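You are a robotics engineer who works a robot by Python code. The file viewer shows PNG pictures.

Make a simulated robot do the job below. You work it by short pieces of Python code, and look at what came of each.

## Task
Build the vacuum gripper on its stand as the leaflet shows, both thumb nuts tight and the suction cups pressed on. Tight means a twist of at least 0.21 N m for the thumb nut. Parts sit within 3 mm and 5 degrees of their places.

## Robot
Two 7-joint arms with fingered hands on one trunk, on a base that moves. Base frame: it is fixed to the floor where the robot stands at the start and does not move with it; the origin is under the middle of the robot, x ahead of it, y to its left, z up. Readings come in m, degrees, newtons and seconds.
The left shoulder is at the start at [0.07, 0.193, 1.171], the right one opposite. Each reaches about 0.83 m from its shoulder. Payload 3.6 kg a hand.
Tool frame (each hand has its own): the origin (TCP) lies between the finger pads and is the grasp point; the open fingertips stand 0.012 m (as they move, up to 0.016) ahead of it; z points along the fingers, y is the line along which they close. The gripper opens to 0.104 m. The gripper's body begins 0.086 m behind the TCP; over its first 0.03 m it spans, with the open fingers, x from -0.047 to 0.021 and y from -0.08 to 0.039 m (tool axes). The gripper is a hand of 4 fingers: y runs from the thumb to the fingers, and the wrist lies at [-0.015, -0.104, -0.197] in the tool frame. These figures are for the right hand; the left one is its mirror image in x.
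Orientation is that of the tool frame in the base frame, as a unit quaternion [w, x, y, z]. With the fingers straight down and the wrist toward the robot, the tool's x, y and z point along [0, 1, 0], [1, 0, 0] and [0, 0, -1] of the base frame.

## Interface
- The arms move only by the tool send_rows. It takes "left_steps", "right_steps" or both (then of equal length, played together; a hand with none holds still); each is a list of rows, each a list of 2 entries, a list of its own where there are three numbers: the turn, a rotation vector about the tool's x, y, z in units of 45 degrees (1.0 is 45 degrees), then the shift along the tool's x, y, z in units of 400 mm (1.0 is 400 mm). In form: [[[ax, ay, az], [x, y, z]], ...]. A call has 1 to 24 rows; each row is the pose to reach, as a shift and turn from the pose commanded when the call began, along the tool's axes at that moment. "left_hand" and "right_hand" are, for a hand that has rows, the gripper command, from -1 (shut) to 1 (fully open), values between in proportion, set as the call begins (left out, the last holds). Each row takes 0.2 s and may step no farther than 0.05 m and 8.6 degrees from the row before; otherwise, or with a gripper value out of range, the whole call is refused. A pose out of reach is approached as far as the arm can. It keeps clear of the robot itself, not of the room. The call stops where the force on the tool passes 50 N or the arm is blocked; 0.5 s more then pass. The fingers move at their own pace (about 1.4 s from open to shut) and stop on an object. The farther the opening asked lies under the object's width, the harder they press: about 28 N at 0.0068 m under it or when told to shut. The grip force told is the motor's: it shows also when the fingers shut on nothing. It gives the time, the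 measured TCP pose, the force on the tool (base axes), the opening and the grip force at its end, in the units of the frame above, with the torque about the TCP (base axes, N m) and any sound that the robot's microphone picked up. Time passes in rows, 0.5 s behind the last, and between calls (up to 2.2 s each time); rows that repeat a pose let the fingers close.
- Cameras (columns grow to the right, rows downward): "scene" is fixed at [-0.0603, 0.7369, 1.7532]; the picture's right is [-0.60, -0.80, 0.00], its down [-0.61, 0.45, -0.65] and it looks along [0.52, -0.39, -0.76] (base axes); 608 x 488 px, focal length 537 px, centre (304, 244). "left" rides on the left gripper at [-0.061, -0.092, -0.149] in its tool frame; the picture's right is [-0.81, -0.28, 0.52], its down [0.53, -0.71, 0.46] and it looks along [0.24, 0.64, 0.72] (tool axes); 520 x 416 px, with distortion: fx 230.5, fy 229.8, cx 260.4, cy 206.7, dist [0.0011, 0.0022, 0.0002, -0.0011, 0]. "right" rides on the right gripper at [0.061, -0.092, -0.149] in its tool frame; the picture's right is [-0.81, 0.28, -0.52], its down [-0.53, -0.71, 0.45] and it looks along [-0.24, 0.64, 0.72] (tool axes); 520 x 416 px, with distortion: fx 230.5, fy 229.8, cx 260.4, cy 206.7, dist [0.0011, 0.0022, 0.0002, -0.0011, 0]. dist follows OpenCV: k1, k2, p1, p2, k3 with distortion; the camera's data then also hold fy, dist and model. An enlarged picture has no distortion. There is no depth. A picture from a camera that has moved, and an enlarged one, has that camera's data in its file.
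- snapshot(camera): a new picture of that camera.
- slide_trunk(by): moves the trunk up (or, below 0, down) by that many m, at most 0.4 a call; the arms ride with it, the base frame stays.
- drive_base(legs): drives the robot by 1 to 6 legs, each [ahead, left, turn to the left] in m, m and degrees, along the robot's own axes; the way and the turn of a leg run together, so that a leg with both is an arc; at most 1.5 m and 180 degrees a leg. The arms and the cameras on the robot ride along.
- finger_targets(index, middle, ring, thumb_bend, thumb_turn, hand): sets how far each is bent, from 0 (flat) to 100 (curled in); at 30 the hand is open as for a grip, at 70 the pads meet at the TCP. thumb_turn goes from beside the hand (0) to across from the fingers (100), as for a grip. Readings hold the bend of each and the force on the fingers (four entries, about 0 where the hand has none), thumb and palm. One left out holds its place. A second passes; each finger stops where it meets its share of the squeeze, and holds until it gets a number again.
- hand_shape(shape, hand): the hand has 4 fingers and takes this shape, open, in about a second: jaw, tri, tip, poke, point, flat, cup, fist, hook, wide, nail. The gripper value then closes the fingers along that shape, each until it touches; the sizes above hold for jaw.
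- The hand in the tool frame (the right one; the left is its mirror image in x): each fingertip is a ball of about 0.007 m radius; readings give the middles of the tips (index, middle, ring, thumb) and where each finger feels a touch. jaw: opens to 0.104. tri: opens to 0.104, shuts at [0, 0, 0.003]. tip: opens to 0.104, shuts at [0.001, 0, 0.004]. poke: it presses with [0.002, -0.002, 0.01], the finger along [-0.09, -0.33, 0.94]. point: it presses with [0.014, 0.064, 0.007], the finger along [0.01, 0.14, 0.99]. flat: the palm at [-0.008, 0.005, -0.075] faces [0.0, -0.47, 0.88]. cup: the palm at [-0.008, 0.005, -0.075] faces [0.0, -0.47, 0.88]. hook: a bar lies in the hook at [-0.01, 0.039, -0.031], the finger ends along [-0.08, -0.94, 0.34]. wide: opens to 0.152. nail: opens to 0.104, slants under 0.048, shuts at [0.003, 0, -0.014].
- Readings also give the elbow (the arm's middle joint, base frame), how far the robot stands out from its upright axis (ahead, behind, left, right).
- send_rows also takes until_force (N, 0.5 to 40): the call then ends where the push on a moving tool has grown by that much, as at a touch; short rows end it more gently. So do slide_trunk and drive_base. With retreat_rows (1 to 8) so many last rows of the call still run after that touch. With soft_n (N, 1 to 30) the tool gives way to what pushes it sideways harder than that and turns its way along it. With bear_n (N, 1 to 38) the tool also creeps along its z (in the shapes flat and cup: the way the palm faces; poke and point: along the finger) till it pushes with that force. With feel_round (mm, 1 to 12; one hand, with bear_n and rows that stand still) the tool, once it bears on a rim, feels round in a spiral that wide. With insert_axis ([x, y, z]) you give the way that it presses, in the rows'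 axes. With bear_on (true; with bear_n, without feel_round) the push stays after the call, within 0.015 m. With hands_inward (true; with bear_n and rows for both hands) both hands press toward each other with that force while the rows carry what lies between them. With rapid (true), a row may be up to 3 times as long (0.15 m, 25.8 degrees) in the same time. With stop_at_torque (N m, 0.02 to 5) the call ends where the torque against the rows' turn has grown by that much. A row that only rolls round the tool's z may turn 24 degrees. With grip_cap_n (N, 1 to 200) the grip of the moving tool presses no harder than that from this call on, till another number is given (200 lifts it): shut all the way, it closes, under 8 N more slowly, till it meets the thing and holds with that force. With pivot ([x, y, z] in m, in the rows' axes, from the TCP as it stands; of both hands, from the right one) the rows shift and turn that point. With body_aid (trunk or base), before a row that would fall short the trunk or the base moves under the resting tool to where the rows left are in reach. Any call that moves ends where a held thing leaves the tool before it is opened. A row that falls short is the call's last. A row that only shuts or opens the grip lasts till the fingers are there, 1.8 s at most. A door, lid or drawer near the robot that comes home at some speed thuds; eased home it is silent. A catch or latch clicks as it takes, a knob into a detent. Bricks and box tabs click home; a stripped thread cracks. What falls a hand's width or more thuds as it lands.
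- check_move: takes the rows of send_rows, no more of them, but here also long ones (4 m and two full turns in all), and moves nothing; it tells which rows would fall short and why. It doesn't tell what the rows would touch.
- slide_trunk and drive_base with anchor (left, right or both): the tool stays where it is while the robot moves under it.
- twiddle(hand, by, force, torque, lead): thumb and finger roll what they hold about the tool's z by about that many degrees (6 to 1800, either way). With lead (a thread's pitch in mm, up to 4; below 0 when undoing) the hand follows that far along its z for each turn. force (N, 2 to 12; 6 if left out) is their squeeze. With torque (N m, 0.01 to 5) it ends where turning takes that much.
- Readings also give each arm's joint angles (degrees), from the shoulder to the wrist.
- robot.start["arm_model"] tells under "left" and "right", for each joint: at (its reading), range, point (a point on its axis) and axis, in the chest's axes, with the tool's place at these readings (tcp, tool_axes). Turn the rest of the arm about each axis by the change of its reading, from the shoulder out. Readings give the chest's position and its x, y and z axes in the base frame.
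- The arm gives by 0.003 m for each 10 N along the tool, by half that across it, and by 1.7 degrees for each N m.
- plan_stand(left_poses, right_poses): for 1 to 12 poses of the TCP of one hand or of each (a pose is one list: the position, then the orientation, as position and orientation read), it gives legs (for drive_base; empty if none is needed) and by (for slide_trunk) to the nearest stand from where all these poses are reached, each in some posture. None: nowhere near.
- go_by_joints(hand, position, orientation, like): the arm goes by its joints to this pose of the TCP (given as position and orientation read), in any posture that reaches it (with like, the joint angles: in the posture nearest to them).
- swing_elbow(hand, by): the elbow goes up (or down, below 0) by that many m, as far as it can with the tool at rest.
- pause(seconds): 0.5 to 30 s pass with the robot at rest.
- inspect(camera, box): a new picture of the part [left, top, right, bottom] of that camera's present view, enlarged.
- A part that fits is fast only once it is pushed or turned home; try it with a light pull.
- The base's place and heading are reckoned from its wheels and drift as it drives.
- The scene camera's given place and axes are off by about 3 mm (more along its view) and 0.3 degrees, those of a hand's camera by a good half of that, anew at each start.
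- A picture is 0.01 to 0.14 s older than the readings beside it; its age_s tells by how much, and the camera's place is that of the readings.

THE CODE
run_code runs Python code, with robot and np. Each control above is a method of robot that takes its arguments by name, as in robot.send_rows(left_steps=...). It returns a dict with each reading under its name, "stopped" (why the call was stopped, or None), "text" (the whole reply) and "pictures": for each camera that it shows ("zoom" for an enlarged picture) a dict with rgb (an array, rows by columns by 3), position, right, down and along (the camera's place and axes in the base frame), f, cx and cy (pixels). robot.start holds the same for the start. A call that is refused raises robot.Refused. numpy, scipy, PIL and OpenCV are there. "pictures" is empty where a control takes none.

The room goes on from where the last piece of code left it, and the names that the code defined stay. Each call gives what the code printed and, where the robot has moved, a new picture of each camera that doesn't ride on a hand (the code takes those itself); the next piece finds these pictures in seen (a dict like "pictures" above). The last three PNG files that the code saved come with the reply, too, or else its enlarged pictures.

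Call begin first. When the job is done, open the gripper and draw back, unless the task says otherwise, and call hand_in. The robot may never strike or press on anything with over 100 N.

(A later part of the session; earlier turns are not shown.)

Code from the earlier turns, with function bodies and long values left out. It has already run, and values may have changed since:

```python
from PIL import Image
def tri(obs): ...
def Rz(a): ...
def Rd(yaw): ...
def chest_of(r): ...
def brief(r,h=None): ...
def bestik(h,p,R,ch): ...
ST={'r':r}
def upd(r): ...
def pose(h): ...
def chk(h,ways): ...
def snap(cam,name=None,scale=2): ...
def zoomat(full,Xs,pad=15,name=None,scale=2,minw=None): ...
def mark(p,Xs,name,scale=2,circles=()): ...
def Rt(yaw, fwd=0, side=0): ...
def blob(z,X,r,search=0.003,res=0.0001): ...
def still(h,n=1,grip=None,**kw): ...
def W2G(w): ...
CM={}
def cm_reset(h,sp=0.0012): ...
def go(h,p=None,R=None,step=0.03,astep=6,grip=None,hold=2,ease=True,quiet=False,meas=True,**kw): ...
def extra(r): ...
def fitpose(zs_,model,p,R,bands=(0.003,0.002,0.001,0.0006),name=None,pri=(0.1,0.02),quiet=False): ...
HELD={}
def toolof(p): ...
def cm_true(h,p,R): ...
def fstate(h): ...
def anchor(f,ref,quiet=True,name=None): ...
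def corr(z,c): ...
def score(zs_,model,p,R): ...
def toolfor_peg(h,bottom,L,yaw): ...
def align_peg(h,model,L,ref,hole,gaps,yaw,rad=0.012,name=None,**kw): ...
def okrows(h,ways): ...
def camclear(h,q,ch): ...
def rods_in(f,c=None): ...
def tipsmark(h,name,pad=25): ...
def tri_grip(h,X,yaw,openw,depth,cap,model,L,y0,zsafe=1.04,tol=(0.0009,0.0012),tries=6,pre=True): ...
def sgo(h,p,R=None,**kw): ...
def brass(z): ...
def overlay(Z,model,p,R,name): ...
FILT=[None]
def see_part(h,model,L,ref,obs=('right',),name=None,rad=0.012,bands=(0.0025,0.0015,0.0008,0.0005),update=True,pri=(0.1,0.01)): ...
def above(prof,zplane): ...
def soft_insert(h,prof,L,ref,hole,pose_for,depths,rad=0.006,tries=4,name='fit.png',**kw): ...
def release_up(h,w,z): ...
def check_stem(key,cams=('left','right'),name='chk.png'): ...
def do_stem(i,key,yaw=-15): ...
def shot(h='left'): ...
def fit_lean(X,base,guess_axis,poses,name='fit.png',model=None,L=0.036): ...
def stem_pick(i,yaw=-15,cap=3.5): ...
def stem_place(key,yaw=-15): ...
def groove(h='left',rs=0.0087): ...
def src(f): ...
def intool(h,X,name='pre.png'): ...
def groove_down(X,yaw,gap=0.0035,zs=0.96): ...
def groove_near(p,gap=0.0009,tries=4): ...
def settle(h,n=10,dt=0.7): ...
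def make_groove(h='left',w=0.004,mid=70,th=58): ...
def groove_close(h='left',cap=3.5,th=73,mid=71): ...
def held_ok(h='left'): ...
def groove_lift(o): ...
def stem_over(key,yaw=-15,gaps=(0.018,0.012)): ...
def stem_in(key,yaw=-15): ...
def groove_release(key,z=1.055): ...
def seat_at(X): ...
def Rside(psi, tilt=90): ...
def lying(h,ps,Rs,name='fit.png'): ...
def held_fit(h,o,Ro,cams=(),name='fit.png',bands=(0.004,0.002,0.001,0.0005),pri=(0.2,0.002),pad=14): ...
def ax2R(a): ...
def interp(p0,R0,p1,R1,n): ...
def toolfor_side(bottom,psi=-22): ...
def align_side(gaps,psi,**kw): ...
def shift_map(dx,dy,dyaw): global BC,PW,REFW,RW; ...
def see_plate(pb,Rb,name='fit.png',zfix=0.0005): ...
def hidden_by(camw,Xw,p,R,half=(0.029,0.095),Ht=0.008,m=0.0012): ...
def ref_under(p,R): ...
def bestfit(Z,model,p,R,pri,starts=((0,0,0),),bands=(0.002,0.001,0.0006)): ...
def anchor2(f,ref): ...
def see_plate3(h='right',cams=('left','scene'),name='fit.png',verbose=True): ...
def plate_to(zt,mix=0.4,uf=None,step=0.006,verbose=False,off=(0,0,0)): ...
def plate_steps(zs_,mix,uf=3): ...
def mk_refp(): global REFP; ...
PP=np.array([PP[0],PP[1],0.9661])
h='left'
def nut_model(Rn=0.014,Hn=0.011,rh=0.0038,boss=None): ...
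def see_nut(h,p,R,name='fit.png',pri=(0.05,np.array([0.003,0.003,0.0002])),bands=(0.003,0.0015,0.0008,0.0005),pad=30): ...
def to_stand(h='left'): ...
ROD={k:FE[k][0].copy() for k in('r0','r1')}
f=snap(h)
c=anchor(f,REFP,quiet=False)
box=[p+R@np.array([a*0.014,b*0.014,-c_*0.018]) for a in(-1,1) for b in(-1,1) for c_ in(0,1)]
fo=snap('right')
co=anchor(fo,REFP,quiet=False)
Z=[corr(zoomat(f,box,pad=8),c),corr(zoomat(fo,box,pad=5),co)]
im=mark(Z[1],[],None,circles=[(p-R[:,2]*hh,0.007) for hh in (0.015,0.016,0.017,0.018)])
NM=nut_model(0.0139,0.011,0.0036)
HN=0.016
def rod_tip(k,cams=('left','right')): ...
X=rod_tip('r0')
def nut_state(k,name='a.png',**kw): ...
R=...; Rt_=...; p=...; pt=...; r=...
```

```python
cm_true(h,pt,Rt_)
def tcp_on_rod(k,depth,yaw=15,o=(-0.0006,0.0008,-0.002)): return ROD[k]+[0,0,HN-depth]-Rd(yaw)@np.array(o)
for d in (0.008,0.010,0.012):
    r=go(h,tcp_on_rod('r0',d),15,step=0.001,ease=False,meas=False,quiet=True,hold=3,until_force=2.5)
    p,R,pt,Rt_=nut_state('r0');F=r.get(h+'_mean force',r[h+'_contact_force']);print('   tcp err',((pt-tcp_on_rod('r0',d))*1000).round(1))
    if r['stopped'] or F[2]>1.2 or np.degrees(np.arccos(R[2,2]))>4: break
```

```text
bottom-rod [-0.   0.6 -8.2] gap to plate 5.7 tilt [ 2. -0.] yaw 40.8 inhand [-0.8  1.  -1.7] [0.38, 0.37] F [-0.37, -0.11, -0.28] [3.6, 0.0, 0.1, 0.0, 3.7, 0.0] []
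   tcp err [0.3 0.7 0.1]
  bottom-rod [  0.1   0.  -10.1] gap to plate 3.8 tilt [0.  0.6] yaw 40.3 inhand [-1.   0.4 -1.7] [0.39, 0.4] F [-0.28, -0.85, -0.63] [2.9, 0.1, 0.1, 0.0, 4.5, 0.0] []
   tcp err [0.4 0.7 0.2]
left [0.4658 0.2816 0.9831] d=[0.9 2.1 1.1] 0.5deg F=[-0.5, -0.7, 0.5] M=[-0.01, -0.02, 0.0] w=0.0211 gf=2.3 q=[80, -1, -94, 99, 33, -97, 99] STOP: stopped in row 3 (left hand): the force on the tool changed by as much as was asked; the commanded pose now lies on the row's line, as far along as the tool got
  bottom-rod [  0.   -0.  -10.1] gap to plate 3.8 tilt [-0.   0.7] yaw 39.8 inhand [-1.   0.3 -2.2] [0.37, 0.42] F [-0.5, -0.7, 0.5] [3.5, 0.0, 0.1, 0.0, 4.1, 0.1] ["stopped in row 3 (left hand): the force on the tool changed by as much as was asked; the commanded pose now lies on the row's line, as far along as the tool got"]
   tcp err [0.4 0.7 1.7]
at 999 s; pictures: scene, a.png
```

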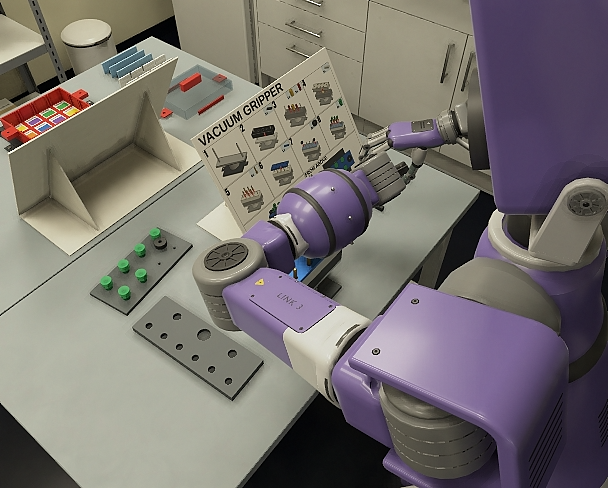

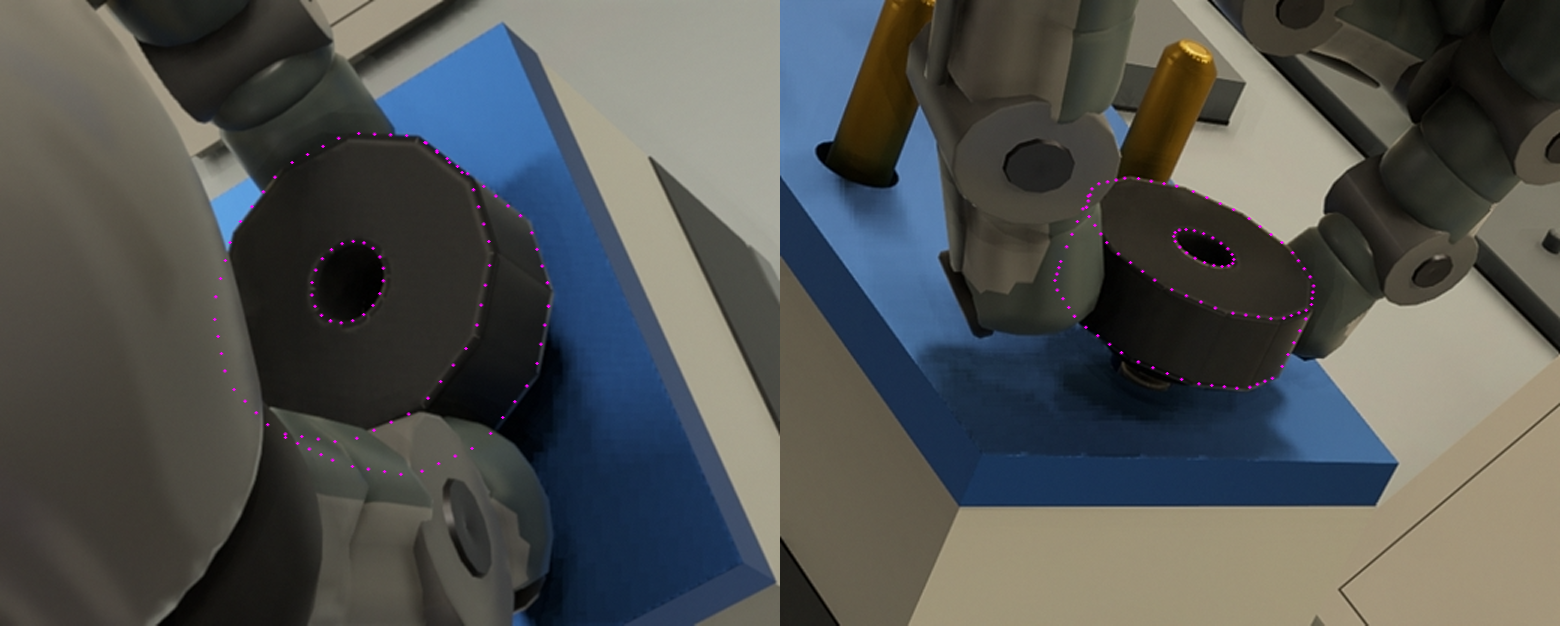

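```python
def tw(by,k,**kw):
    r=upd(robot.twiddle(hand=h,by=by,**kw));cm_reset(h);brief(r,h);print(extra(r))
    return r
def nut_seated(k,ztop,name='a.png',cams=('left','right')):
    p=np.array([ROD[k][0],ROD[k][1],ztop]);box=[p+np.array([a*0.014,b*0.014,-c_*0.018]) for a in(-1,1) for b in(-1,1) for c_ in(0,1)];Z=[]
    for cam in cams:
        f=snap(cam);Z.append(corr(zoomat(f,box,pad=8),anchor(f,REFP)))
    c=[bestfit(Z,NM,p+[0,0,dz],Rz(y0),(np.array([0.003,0.003,0.3]),np.array([0.0002,0.0002,0.003])),bands=(0.002,0.001,0.0005)) for y0 in(0,10,20) for dz in(0,-0.0015)];a,b,sc=max(c,key=lambda c:c[2])
    overlay(Z,NM,a,b,name);pt,Rt_=toolof(Z[0]) if cams[0]==h else pose(h)
    print('  nut off axis',((a-ROD[k])[:2]*1000).round(1),'gap to plate',round((a[2]-HN-PP[2])*1000,2),'yaw mod 30',round(np.degrees(np.arctan2(b[1,0],b[0,0]))%30,1),'tilt',np.degrees(b[:2,2]).round(1),round(sc,2),'in tool',(Rt_.T@(a-pt)*1000).round(1));return a,b
r=tw(180,'r0',force=6,torque=0.1,lead=1);fstate(h);a,b=nut_seated('r0',p[2])
```

```text
t=1013.6 stopped=None
 left: p=[0.4664, 0.2812, 0.9811] yaw=15.0 tilt=0.6 F=[0.2, -0.8, -0.4] M=[0.0, 0.01, 0.02] w=0.0298 gf=0.1 q=[80.8, -1.9, -94.1, 99.0, 33.8, -96.9, 99.6]
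['fingers rolled: 179.0', 'strokes: 7']
  w 0.0298 gf 0.1 [0.0, 0.0, 0.0, 0.0, 0.1, 0.1] [[0.0002, 0.0233, 0.0053], [0.0094, -0.0027, -0.0462], [0.0248, -0.0058, -0.0548], [-0.0008, -0.0245, 0.0029]] F [0.2, -0.8, -0.4] ['fingers rolled: 179.0', 'strokes: 7']
  nut off axis [0.1 0.1] gap to plate 3.21 yaw mod 30 20.0 tilt [0.2 0.6] 0.46 in tool [-1.2  0.2 -2.6]
at 1014 s; pictures: scene, a.png
```

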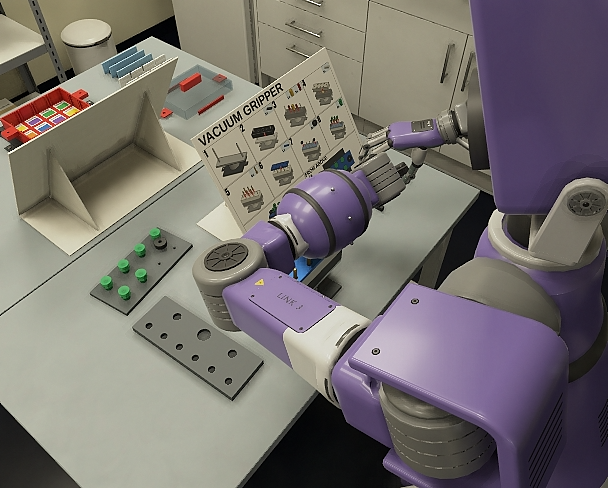

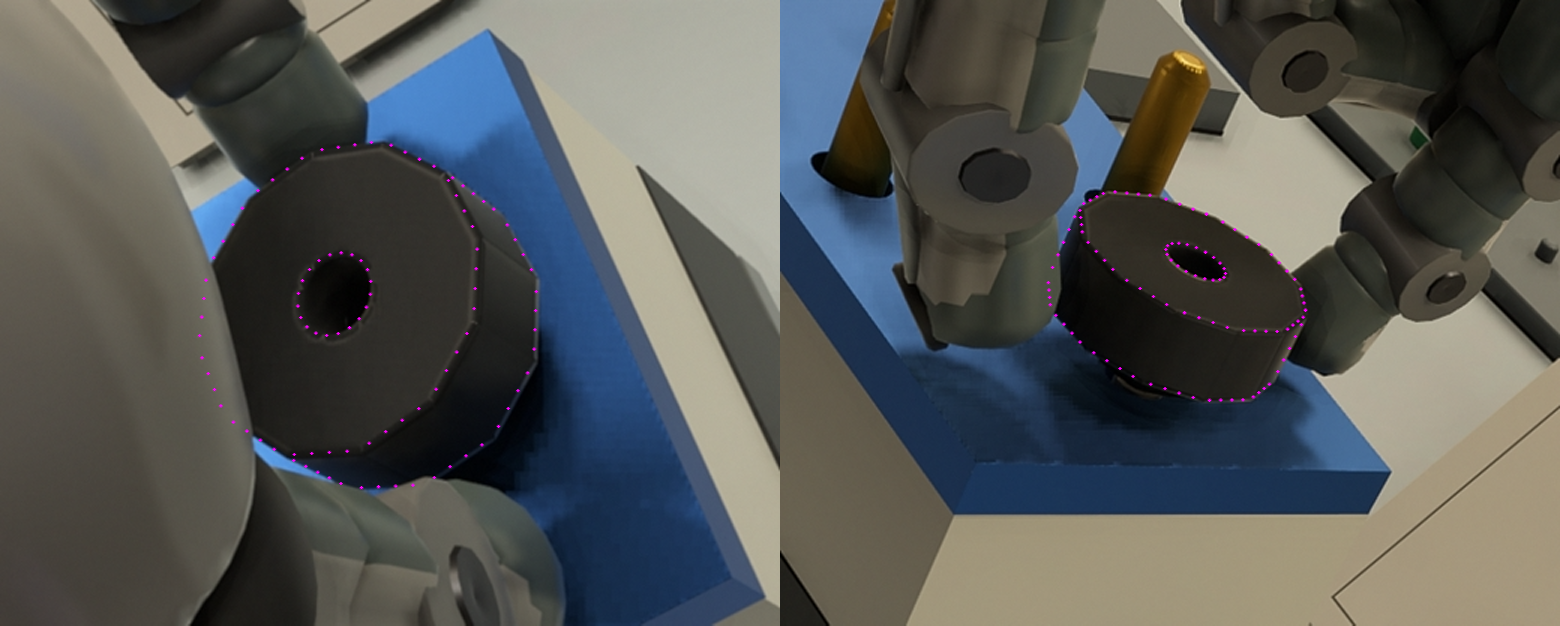

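```python
r=tw(720,'r0',force=6,torque=0.1,lead=1);a,b=nut_seated('r0',a[2]-0.002)
```

```text
t=1057.4 stopped=None
 left: p=[0.4659, 0.28, 0.9801] yaw=15.0 tilt=0.6 F=[0.0, 0.3, -0.9] M=[0.01, -0.03, 0.03] w=0.031 gf=0.1 q=[80.7, -1.9, -94.2, 98.8, 33.7, -96.8, 99.6]
['fingers rolled: 719.0', 'strokes: 21']
  nut off axis [0.  0.1] gap to plate 0.76 yaw mod 30 6.9 tilt [0.2 0.6] 0.42 in tool [-1.   0.1 -1.7]
at 1057 s; pictures: scene, a.png
```

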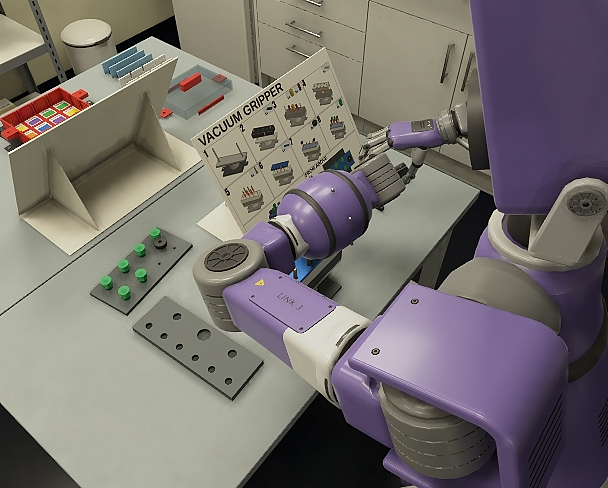

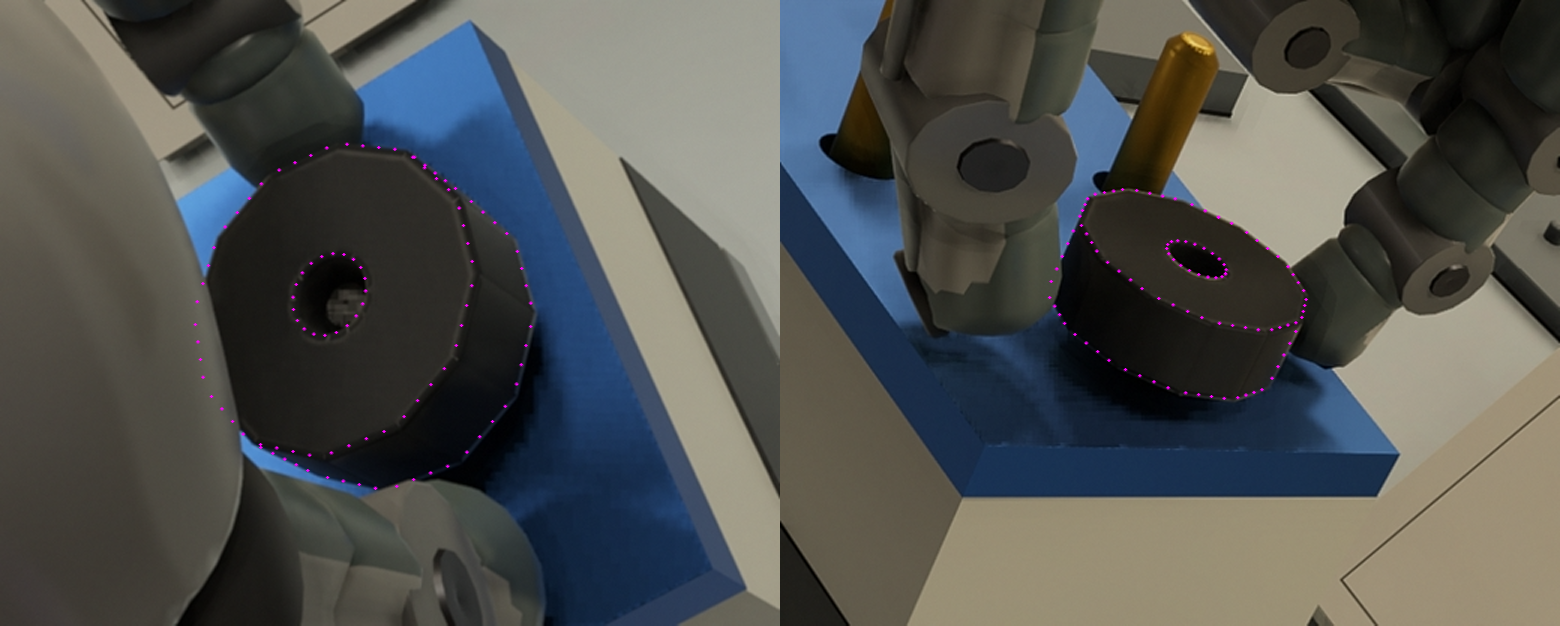

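```python
r=tw(420,'r0',force=6,torque=0.1,lead=1.1);a,b=nut_seated('r0',a[2]-0.0005)
```

```text
t=1087.6 stopped=None
 left: p=[0.466, 0.2798, 0.9802] yaw=15.0 tilt=0.6 F=[0.8, 0.7, 0.3] M=[0.01, 0.03, 0.03] w=0.0296 gf=0.1 q=[80.6, -2.0, -94.2, 98.8, 33.6, -96.8, 99.5]
['fingers rolled: 418.0', 'strokes: 14']
  nut off axis [0.  0.3] gap to plate -0.2 yaw mod 30 15.7 tilt [-0.   0.8] 0.39 in tool [-0.8  0.3 -0.4]
at 1088 s; pictures: scene, a.png
```

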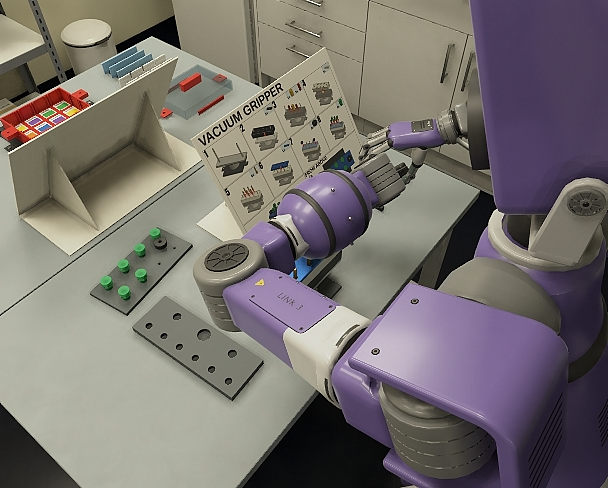

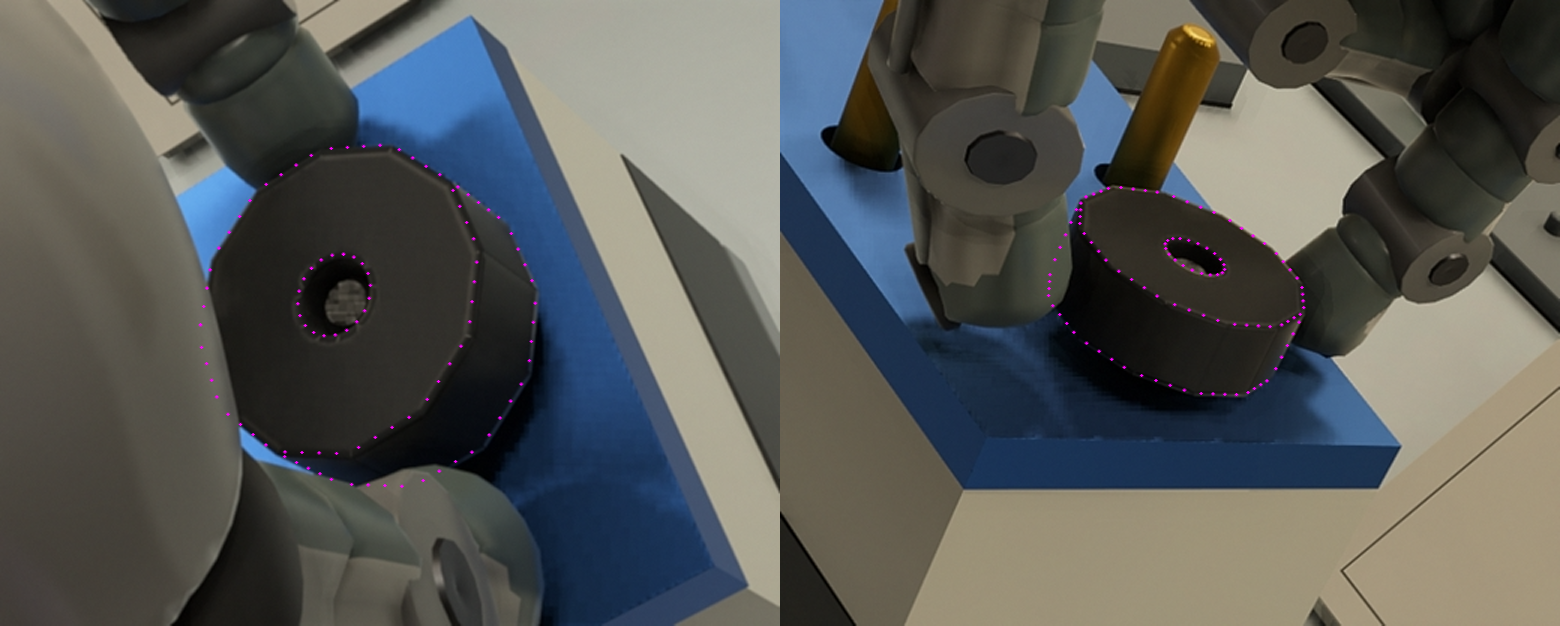

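```python
go(h,CM[h]['p']+[0,-0.0005,-0.002],15,quiet=True,meas=False,hold=3)
r=tw(120,'r0',force=6,torque=0.1,lead=1.1);a,b=nut_seated('r0',a[2]-0.0002)
```

```text
t=1109.0 stopped=the twist at the wrist rose to the torque asked for
 left: p=[0.4656, 0.2825, 0.978] yaw=14.4 tilt=0.5 F=[0.1, -0.4, 0.2] M=[0.01, 0.01, -0.02] w=0.047 gf=0.0 q=[80.0, -1.7, -94.3, 99.2, 32.2, -96.9, 98.9]
['fingers rolled: 109.0', 'strokes: 4', 'stopped: the twist at the wrist rose to the torque asked for']
  nut off axis [0.1 0.2] gap to plate -0.13 yaw mod 30 29.9 tilt [0.4 0.7] 0.43 in tool [-2.  -0.1 -2.4]
at 1109 s; pictures: scene, a.png
```

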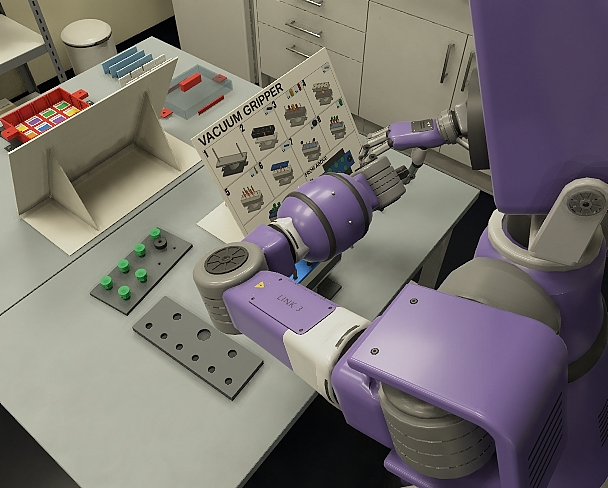

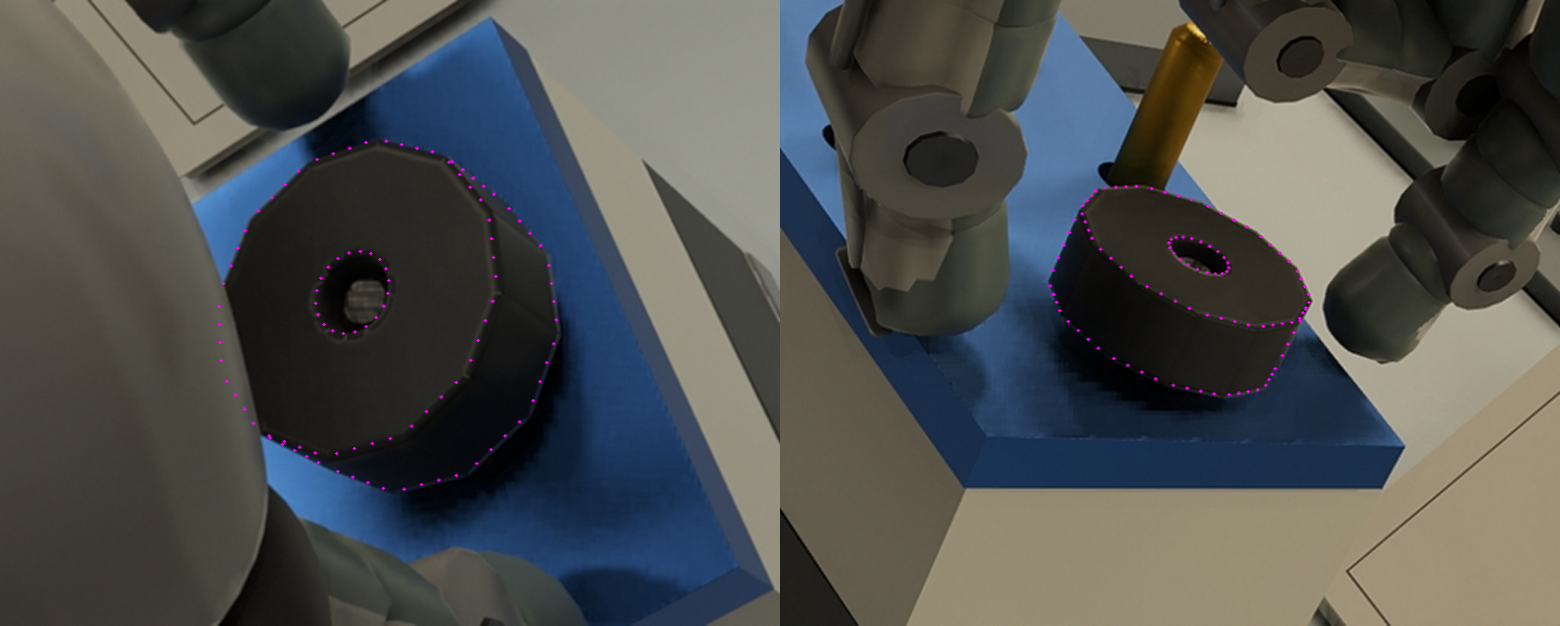

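```python
def mz(n=3):
    v=[]
    for i in range(n): r=upd(robot.pause(seconds=0.5));v.append(r[h+'_torque'][2])
    return float(np.mean(v))
def wrist_tighten(k,yaw0,target=0.30,cap=25,maxturn=33,zt=0.9820):
    c=np.array([ROD[k][0],ROD[k][1],zt-0.0022])
    still(h,2,W2G(0.036));sgo(h,c+[0,0,0.002],yaw0,quiet=True,hold=3,astep=4)
    for t in range(3):
        f=snap(h);pt,Rt_=toolof(corr(f,anchor(f,REFP)));cm_true(h,pt,Rt_);e=(pt-c);print('  tcp err',(e*1000).round(1))
        if t and np.linalg.norm(e[:2])<0.0008 and abs(e[2])<0.001: break
        go(h,c+[0,0,0.0007*(-1)**t],yaw0,quiet=True,hold=3,meas=False)
    m0=mz();still(h,3,-1,grip_cap_n=cap);settle(h);fstate(h);m1=mz();print('  Mz open',round(m0,3),'gripped',round(m1,3))
    y=yaw0;m=m1
    while yaw0-y<maxturn:
        y-=3 if m-m0<0.2 else 1.5
        r=go(h,CM[h]['p'],Rz(y-np.degrees(np.arctan2(CM[h]['R'][1,1],CM[h]['R'][0,1])))@CM[h]['R'],quiet=True,meas=False,astep=1,ease=False,hold=2)
        m=mz(2);r=ST['r'];print(f'  yaw {y:.1f} Mz {m-m0:.3f}',r[h+'_mean force'],r[h+'_finger forces'],r[h+'_fingertips'][0],r[h+'_fingertips'][3],[e for e in extra(r) if 'allow a turn' not in e])
        if m-m0>=target or r['stopped']: break
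    return m-m0,y
print(chk(h,[((ROD['r0'][0],ROD['r0'][1],0.98),30)]))
m,y=wrist_tighten('r0',30);a,b=nut_seated('r0',0.982)
```

```text
every row is in reach
left fingertips at the last pose, as now bent (base frame): [[0.492, 0.293, 0.976], [0.459, 0.284, 1.027], [0.448, 0.296, 1.035], [0.439, 0.262, 0.977]]
  tcp err [-0.4 -0.9  3.3]
  tcp err [-0.5 -1.1  1.3]
  tcp err [-0.6 -1.1  0.3]
  w 0.0195 gf 25.0 [24.5, 0.0, 0.0, 0.0, 22.9, 0.0] [[-0.0004, 0.0166, 0.0039], [0.0081, -0.0035, -0.0594], [0.0245, -0.0048, -0.0662], [0.0, -0.0176, 0.0019]] F [1.55, 0.26, -0.05] []
  Mz open 0.013 gripped -0.09
  yaw 27.0 Mz -0.053 [-0.52, 0.35, 0.26] [22.6, 0.0, 0.1, 0.0, 22.5, 0.0] [-0.0004, 0.0165, 0.0036] [-0.0005, -0.0178, 0.0029] []
  yaw 24.0 Mz 0.052 [-0.93, 0.39, 2.42] [23.7, 0.0, 0.0, 0.0, 24.3, 0.0] [-0.0004, 0.0165, 0.0036] [-0.0019, -0.0174, 0.0015] []
  yaw 21.0 Mz 0.167 [-2.24, 2.0, 0.41] [23.2, 0.0, 0.1, 0.0, 24.7, 0.0] [-0.0011, 0.017, 0.004] [-0.0017, -0.0183, 0.0022] []
  yaw 18.0 Mz 0.132 [-2.74, 2.17, 0.24] [22.9, 0.0, 0.0, 0.0, 24.9, 0.1] [-0.0011, 0.017, 0.004] [-0.0017, -0.0183, 0.0022] []
  yaw 15.0 Mz 0.147 [-1.48, 2.62, 1.96] [23.6, 0.0, 0.1, 0.0, 24.7, 0.1] [-0.0011, 0.017, 0.004] [-0.0017, -0.0183, 0.0022] []
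  yaw 12.0 Mz 0.177 [-2.54, 0.94, 1.99] [23.0, 0.0, 0.1, 0.1, 25.2, 0.0] [-0.0008, 0.0155, 0.0037] [-0.002, -0.0185, 0.0016] []
  yaw 9.0 Mz 0.217 [-1.78, 0.28, -0.33] [23.1, 0.1, 0.1, 0.0, 24.0, 0.0] [-0.0013, 0.0154, 0.004] [0.0005, -0.0183, 0.0026] []
  yaw 7.5 Mz 0.187 [-0.62, 0.69, 0.19] [23.5, 0.0, 0.1, 0.1, 23.9, 0.0] [-0.0013, 0.0154, 0.004] [0.0005, -0.0183, 0.0026] []
  yaw 4.5 Mz 0.207 [-2.46, 2.14, 0.04] [22.8, 0.0, 0.1, 0.0, 25.0, 0.1] [-0.0013, 0.0154, 0.004] [-0.0011, -0.0176, 0.0013] []
  yaw 3.0 Mz 0.147 [-0.46, 0.49, 0.11] [23.0, 0.0, 0.1, 0.1, 23.9, 0.1] [-0.0013, 0.0154, 0.004] [-0.0011, -0.0176, 0.0013] []
  yaw 0.0 Mz 0.187 [-0.55, 2.98, 0.42] [23.0, 0.0, 0.0, 0.1, 23.6, 0.0] [-0.0001, 0.0161, 0.0044] [-0.0022, -0.018, 0.0021] []
  yaw -3.0 Mz 0.207 [-2.23, 1.69, 0.38] [22.8, 0.1, 0.0, 0.0, 25.0, 0.0] [-0.0001, 0.0161, 0.0044] [-0.0022, -0.018, 0.0021] []
  nut off axis [0.2 0.1] gap to plate -0.17 yaw mod 30 9.7 tilt [-0.1  0.8] 0.34 in tool [ 0.6 -0.  -1.4]
at 1147 s; pictures: scene, a.png
```

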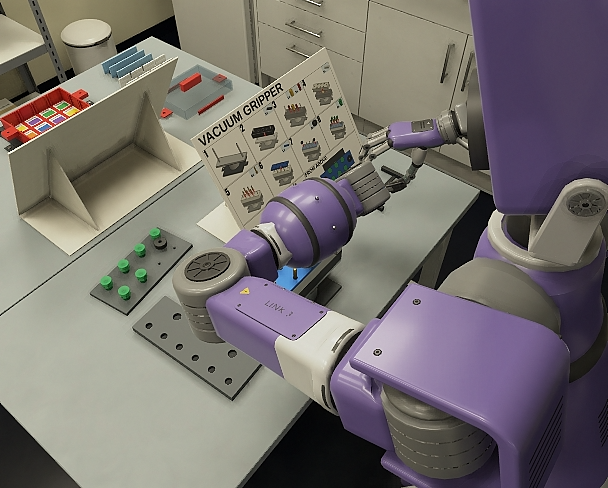

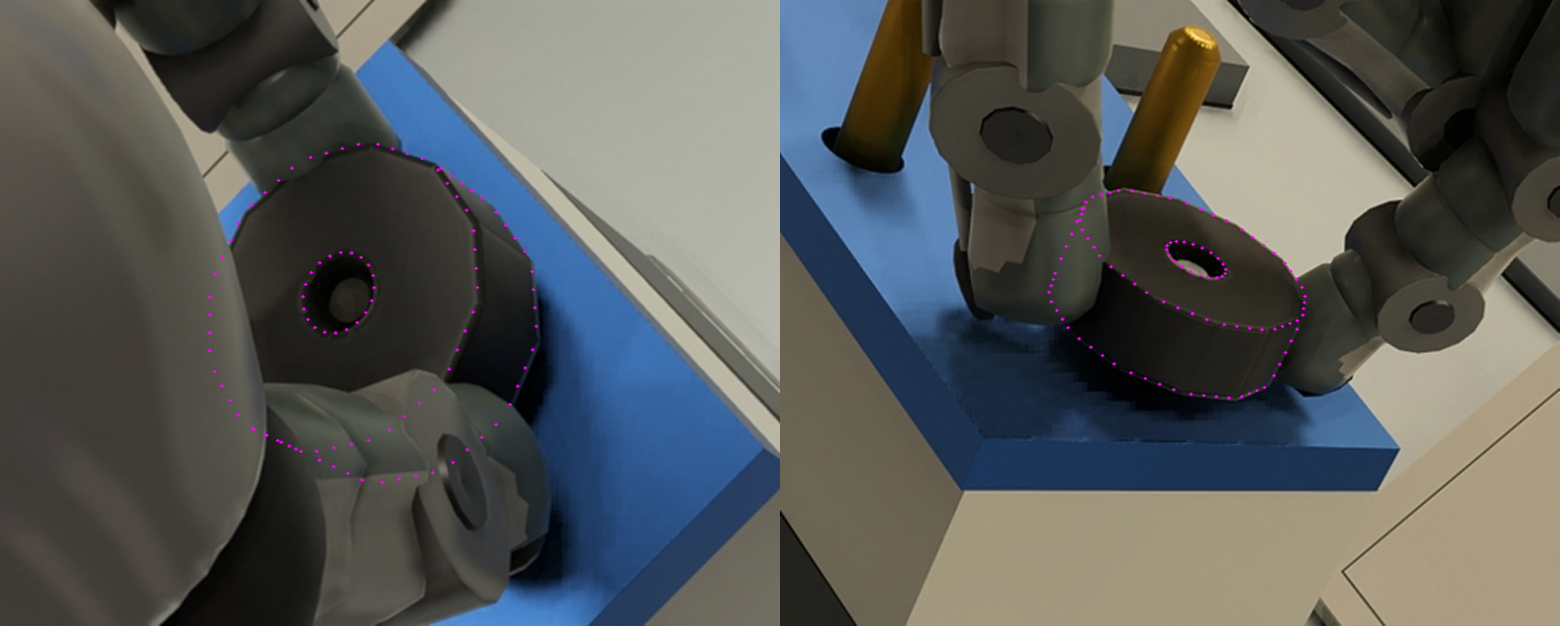

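```python
still(h,3,W2G(0.036));settle(h);a,b=nut_seated('r0',0.982)
print(chk(h,[((ROD['r0'][0],ROD['r0'][1],0.98),38)]))
m,y=wrist_tighten('r0',36,maxturn=45);a,b=nut_seated('r0',0.982)
```

```text
nut off axis [ 0.2 -0. ] gap to plate -0.12 yaw mod 30 10.6 tilt [0.8 0.5] 0.44 in tool [ 0.8 -0.8 -1.8]
every row is in reach
left fingertips at the last pose, as now bent (base frame): [[0.485, 0.295, 0.977], [0.458, 0.283, 1.029], [0.445, 0.294, 1.036], [0.445, 0.263, 0.978]]
  tcp err [-0.4 -1.6  1.8]
  tcp err [ 0.2 -0.8  0.7]
  tcp err [-0.1 -0.8  0.5]
  w 0.0179 gf 24.9 [25.3, 0.0, 0.0, 0.1, 23.6, 0.0] [[0.0005, 0.016, 0.0043], [0.009, -0.0036, -0.0591], [0.0243, -0.005, -0.0652], [-0.0011, -0.019, 0.0023]] F [0.24, 1.8, 0.46] []
  Mz open -0.003 gripped 0.1
  yaw 33.0 Mz 0.163 [-0.53, 0.16, 0.13] [24.8, 0.0, 0.0, 0.0, 25.0, 0.1] [0.0005, 0.016, 0.0043] [-0.0021, -0.0185, 0.0033] []
  yaw 30.0 Mz 0.238 [-0.89, 0.38, -0.14] [24.4, 0.0, 0.0, 0.0, 24.9, 0.0] [0.0005, 0.016, 0.0043] [-0.0021, -0.0185, 0.0033] []
  yaw 28.5 Mz 0.223 [-1.85, 1.04, -0.61] [24.4, 0.0, 0.1, 0.0, 25.3, 0.0] [0.0005, 0.016, 0.0043] [-0.0005, -0.0196, 0.0027] []
  yaw 27.0 Mz 0.228 [-0.31, 0.02, 0.08] [25.4, 0.1, 0.0, 0.1, 25.7, 0.0] [0.0005, 0.016, 0.0043] [-0.0005, -0.0196, 0.0027] []
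  yaw 25.5 Mz 0.223 [2.06, -1.86, 0.31] [26.1, 0.1, 0.1, 0.0, 25.9, 0.1] [0.0005, 0.016, 0.0043] [-0.0004, -0.0191, 0.0034] []
  yaw 24.0 Mz 0.268 [2.49, -2.32, 0.58] [26.2, 0.0, 0.0, 0.0, 25.9, 0.1] [0.0005, 0.016, 0.0043] [-0.001, -0.0186, 0.0024] []
  yaw 22.5 Mz 0.273 [0.8, -1.06, 0.32] [26.0, 0.0, 0.1, 0.0, 26.1, 0.0] [0.0005, 0.016, 0.0043] [0.0001, -0.0192, 0.0028] []
  yaw 21.0 Mz 0.278 [0.51, -0.99, 0.23] [26.1, 0.0, 0.0, 0.0, 26.1, 0.0] [0.0005, 0.016, 0.0043] [0.0001, -0.0192, 0.0028] []
  yaw 19.5 Mz 0.228 [0.56, -1.17, -0.03] [26.0, 0.0, 0.0, 0.0, 26.1, 0.0] [0.0005, 0.016, 0.0043] [0.0001, -0.0192, 0.0028] []
  yaw 18.0 Mz 0.253 [-1.19, -2.68, -0.26] [24.8, 0.0, 0.1, 0.0, 27.0, 0.0] [0.0005, 0.016, 0.0043] [-0.0006, -0.0189, 0.003] []
  yaw 16.5 Mz 0.288 [0.29, -3.04, -0.12] [25.3, 0.0, 0.0, 0.0, 26.8, 0.1] [0.0005, 0.016, 0.0043] [-0.0006, -0.0189, 0.003] []
  yaw 15.0 Mz 0.278 [0.47, -0.88, 0.28] [25.9, 0.0, 0.0, 0.0, 26.3, 0.0] [0.0005, 0.016, 0.0043] [-0.0001, -0.0194, 0.0028] []
  yaw 13.5 Mz 0.283 [1.62, -2.54, 0.24] [26.3, 0.0, 0.0, 0.0, 26.2, 0.1] [0.0005, 0.016, 0.0043] [-0.0015, -0.0178, 0.003] []
  yaw 12.0 Mz 0.273 [2.02, -3.07, 0.08] [26.4, 0.0, 0.1, 0.0, 26.4, 0.1] [0.0005, 0.016, 0.0043] [-0.0015, -0.0178, 0.003] []
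  yaw 10.5 Mz 0.283 [2.18, -2.56, 0.12] [26.6, 0.0, 0.1, 0.1, 26.1, 0.1] [0.0005, 0.016, 0.0043] [-0.0015, -0.0178, 0.003] []
  yaw 9.0 Mz 0.278 [0.83, -1.66, -0.67] [26.4, 0.0, 0.1, 0.1, 26.5, 0.0] [0.0005, 0.016, 0.0043] [-0.0015, -0.0178, 0.003] []
  yaw 7.5 Mz 0.293 [1.68, -2.41, 0.33] [26.7, 0.0, 0.0, 0.0, 26.3, 0.0] [0.0005, 0.016, 0.0043] [-0.0015, -0.0178, 0.003] []
  yaw 6.0 Mz 0.313 [0.29, -0.63, -0.21] [26.3, 0.1, 0.0, 0.1, 26.5, 0.0] [0.0005, 0.016, 0.0043] [-0.0015, -0.0178, 0.003] []
  nut off axis [0.2 0.1] gap to plate -0.11 yaw mod 30 12.9 tilt [0.  0.7] 0.33 in tool [ 0.6 -0.4 -1.1]
at 1199 s; pictures: scene, a.png
```

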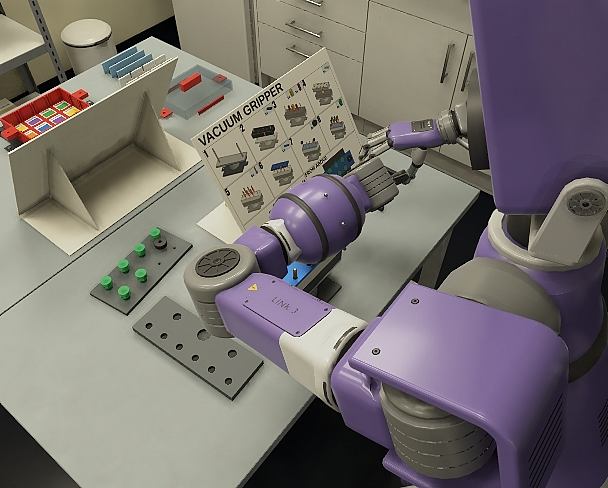

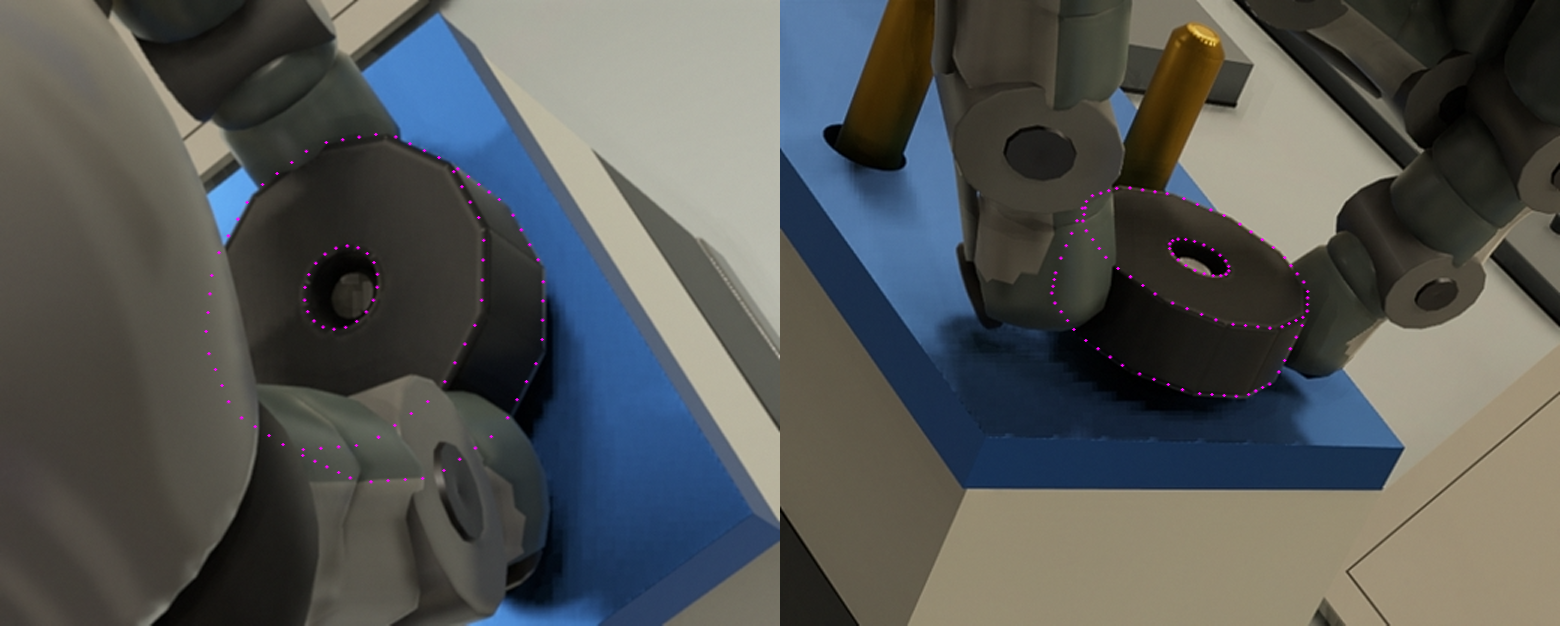

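```python
still(h,3,W2G(0.038),grip_cap_n=20);settle(h);a,b=nut_seated('r0',0.982);NUTYAW={'r0':np.degrees(np.arctan2(b[1,0],b[0,0]))%30}
c=CM[h]['p'];go(h,c+[0,0,0.03],None,step=0.01,quiet=True,hold=0);go(h,(c[0],c[1],1.06),None,quiet=True)
sgo(h,(0.48,0.44,1.07),-5,quiet=True);sgo(h,(0.54,0.60,1.09),-15,quiet=True)
r=upd(robot.slide_trunk(by=-0.115));cm_reset('left');cm_reset('right');brief(r);ch=chest_of(r);print(ch[0])
N1=np.array([0.7285,0.524,0.874])
for yw,sd in [(-62,0),(-62,12),(-62,20),(-62,28),(-55,12)]:
    for dz in (0,0.05):
        b=bestik(h,N1+[0,0,dz],Rt(yw,0,sd),ch);print(yw,sd,dz,Rt(yw,0,sd)[:,2].round(2),None if b is None else (b[0].round(0),b[2].min().round(0),camclear(h,b[0],ch)))
```

```text
nut off axis [ 0. -0.] gap to plate -0.06 yaw mod 30 14.5 tilt [0.6 0.7] 0.46 in tool [ 0.3 -0.5 -1.2]
t=1210.1 stopped=None
 left: p=[0.5413, 0.5999, 0.975] yaw=-14.9 tilt=0.3 F=[0.0, -0.3, 1.0] M=[0.0, 0.03, -0.02] w=0.0375 gf=0.1 q=[84.0, 45.9, -45.6, 112.2, 60.0, -80.7, 21.9]
 right: p=[0.4923, 0.1094, 0.9045] yaw=48.0 tilt=21.8 F=[-0.5, -0.8, -0.5] M=[-0.01, -0.01, 0.0] w=0.0787 gf=0.1 q=[50.7, 112.6, -68.8, 130.0, -119.5, -16.1, -166.3]
[0.1097 0.3403 1.1811]
-62 0 0 [ 0.  0. -1.] None
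-62 0 0.05 [ 0.  0. -1.] None
-62 12 0 [ 0.18  0.1  -0.98] (array([104.,   8., -75.,  33.,  99., -56., -66.]), np.float64(31.0), (82, 38))
-62 12 0.05 [ 0.18  0.1  -0.98] (array([108.,  10., -74.,  39.,  97., -60., -60.]), np.float64(33.0), (80, 42))
-62 20 0 [ 0.3   0.16 -0.94] (array([103.,  15., -81.,  50.,  93., -46., -57.]), np.float64(38.0), (88, 21))
-62 20 0.05 [ 0.3   0.16 -0.94] (array([106.,  17., -77.,  54.,  89., -52., -52.]), np.float64(40.0), (86, 28))
-62 28 0 [ 0.41  0.22 -0.88] (array([104.,  20., -88.,  61.,  84., -37., -47.]), np.float64(43.0), (91, 4))
-62 28 0.05 [ 0.41  0.22 -0.88] (array([106.,  21., -82.,  65.,  81., -44., -44.]), np.float64(44.0), (90, 13))
-55 12 0 [ 0.17  0.12 -0.98] (array([103.,  11., -76.,  41.,  92., -52., -52.]), np.float64(34.0), (86, 28))
-55 12 0.05 [ 0.17  0.12 -0.98] (array([107.,  13., -76.,  46.,  92., -56., -47.]), np.float64(36.0), (85, 31))
at 1210 s; pictures: scene, a.png
```

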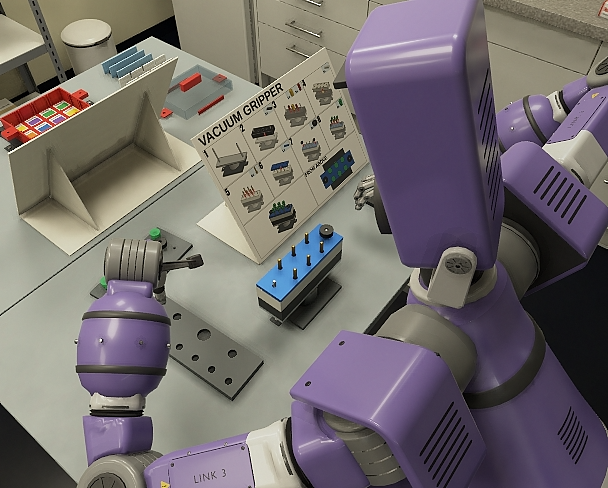

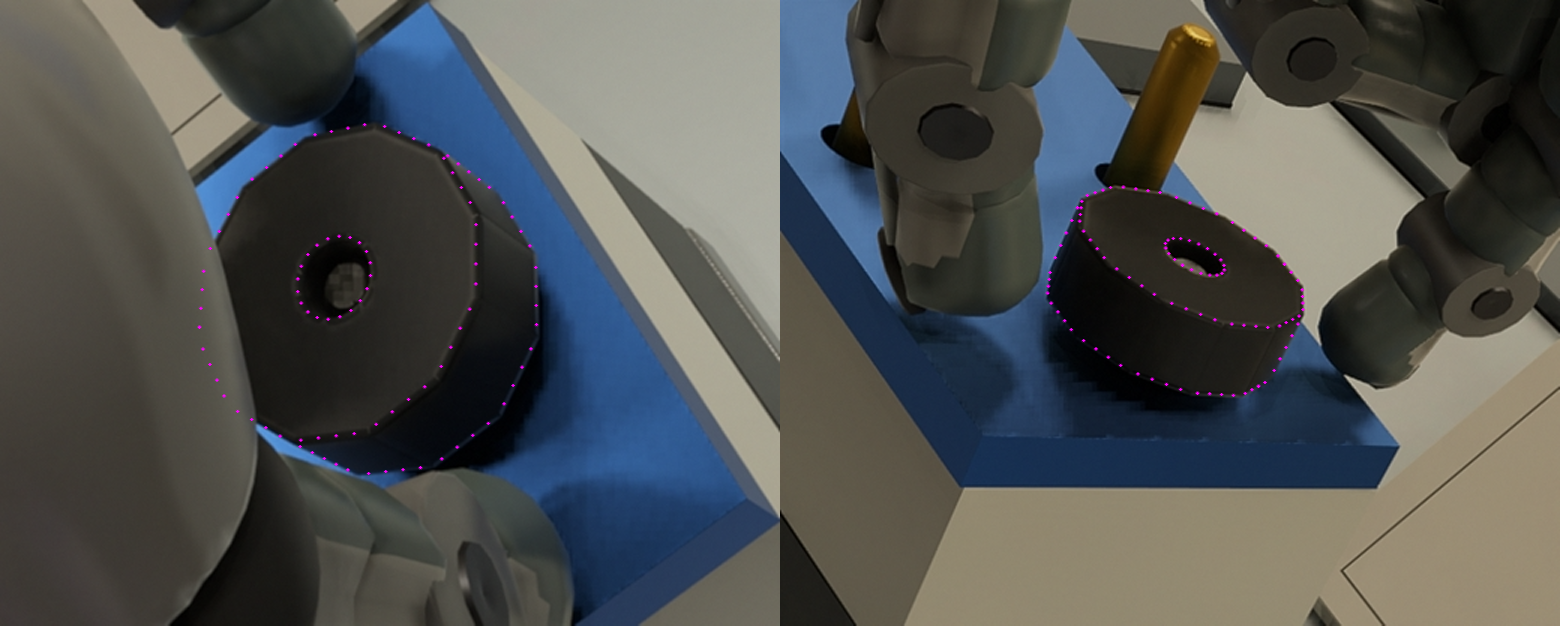

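```python
r=upd(robot.swing_elbow(hand='left',by=0.12));cm_reset(h);brief(r,h)
Rg=Rt(-62,0,18);zt=Rg[:,2]
still(h,2,W2G(0.036))
r=sgo(h,(0.66,0.54,0.95),Rt(-45,0,15));print(camclear(h,r['left_joint angles'],chest_of(r)),r['left_elbow'])
pn=N1.copy();Rn_=Rz(-2)
r=sgo(h,pn-zt*0.045,Rg,hold=3,step=0.015);print(camclear(h,r['left_joint angles'],chest_of(r)))
pn,Rn_,pt,Rt_,sc=see_nut(h,pn,Rn_,name='a.png',pri=(0.02,np.array([0.003,0.003,0.00003])),pad=45);fstate(h);snap(h,'b.png')
```

```text
t=1211.7 stopped=None
 left: p=[0.5414, 0.6, 0.9728] yaw=-14.9 tilt=0.4 F=[-0.8, -0.4, -0.3] M=[0.0, -0.01, 0.02] w=0.0375 gf=0.0 q=[117.7, 54.7, -91.0, 111.8, 70.8, -57.1, 33.1]
left [0.6598 0.5395 0.9509] d=[-0.2 -0.5  0.9] 0.5deg F=[0.72, 0.2, -0.12] M=[0.03, 0.03, -0.03] w=0.0366 gf=0.2 q=[115, 31, -92, 83, 79, -47, -9]
(91, -8) [0.3119, 0.738, 1.1624]
left [0.7154 0.5187 0.9166] d=[-0.8  1.2 -0.2] 0.3deg F=[0.43, -0.1, -0.04] M=[-0.02, 0.03, 0.0] w=0.0366 gf=0.0 q=[109, 18, -85, 57, 95, -48, -49]
(88, 22)
  nut [0.729  0.5229 0.874 ] yaw -1.93 about-long 1.25 about-short 0.37 axis [ 0.022 -0.007  1.   ] in tool [ 1.4  2.  46.3] [ 0.32   0.012 -0.947] 0.48
  w 0.0366 gf 0.0 [0.0, 0.1, 0.0, 0.0, 0.1, 0.1] [[-0.0006, 0.0256, 0.0049], [0.0095, -0.0046, -0.0477], [0.025, -0.0081, -0.0568], [0.0001, -0.0268, 0.0031]] F [0.43, -0.1, -0.04] []
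at 1217 s; pictures: scene, a.png, b.png
```

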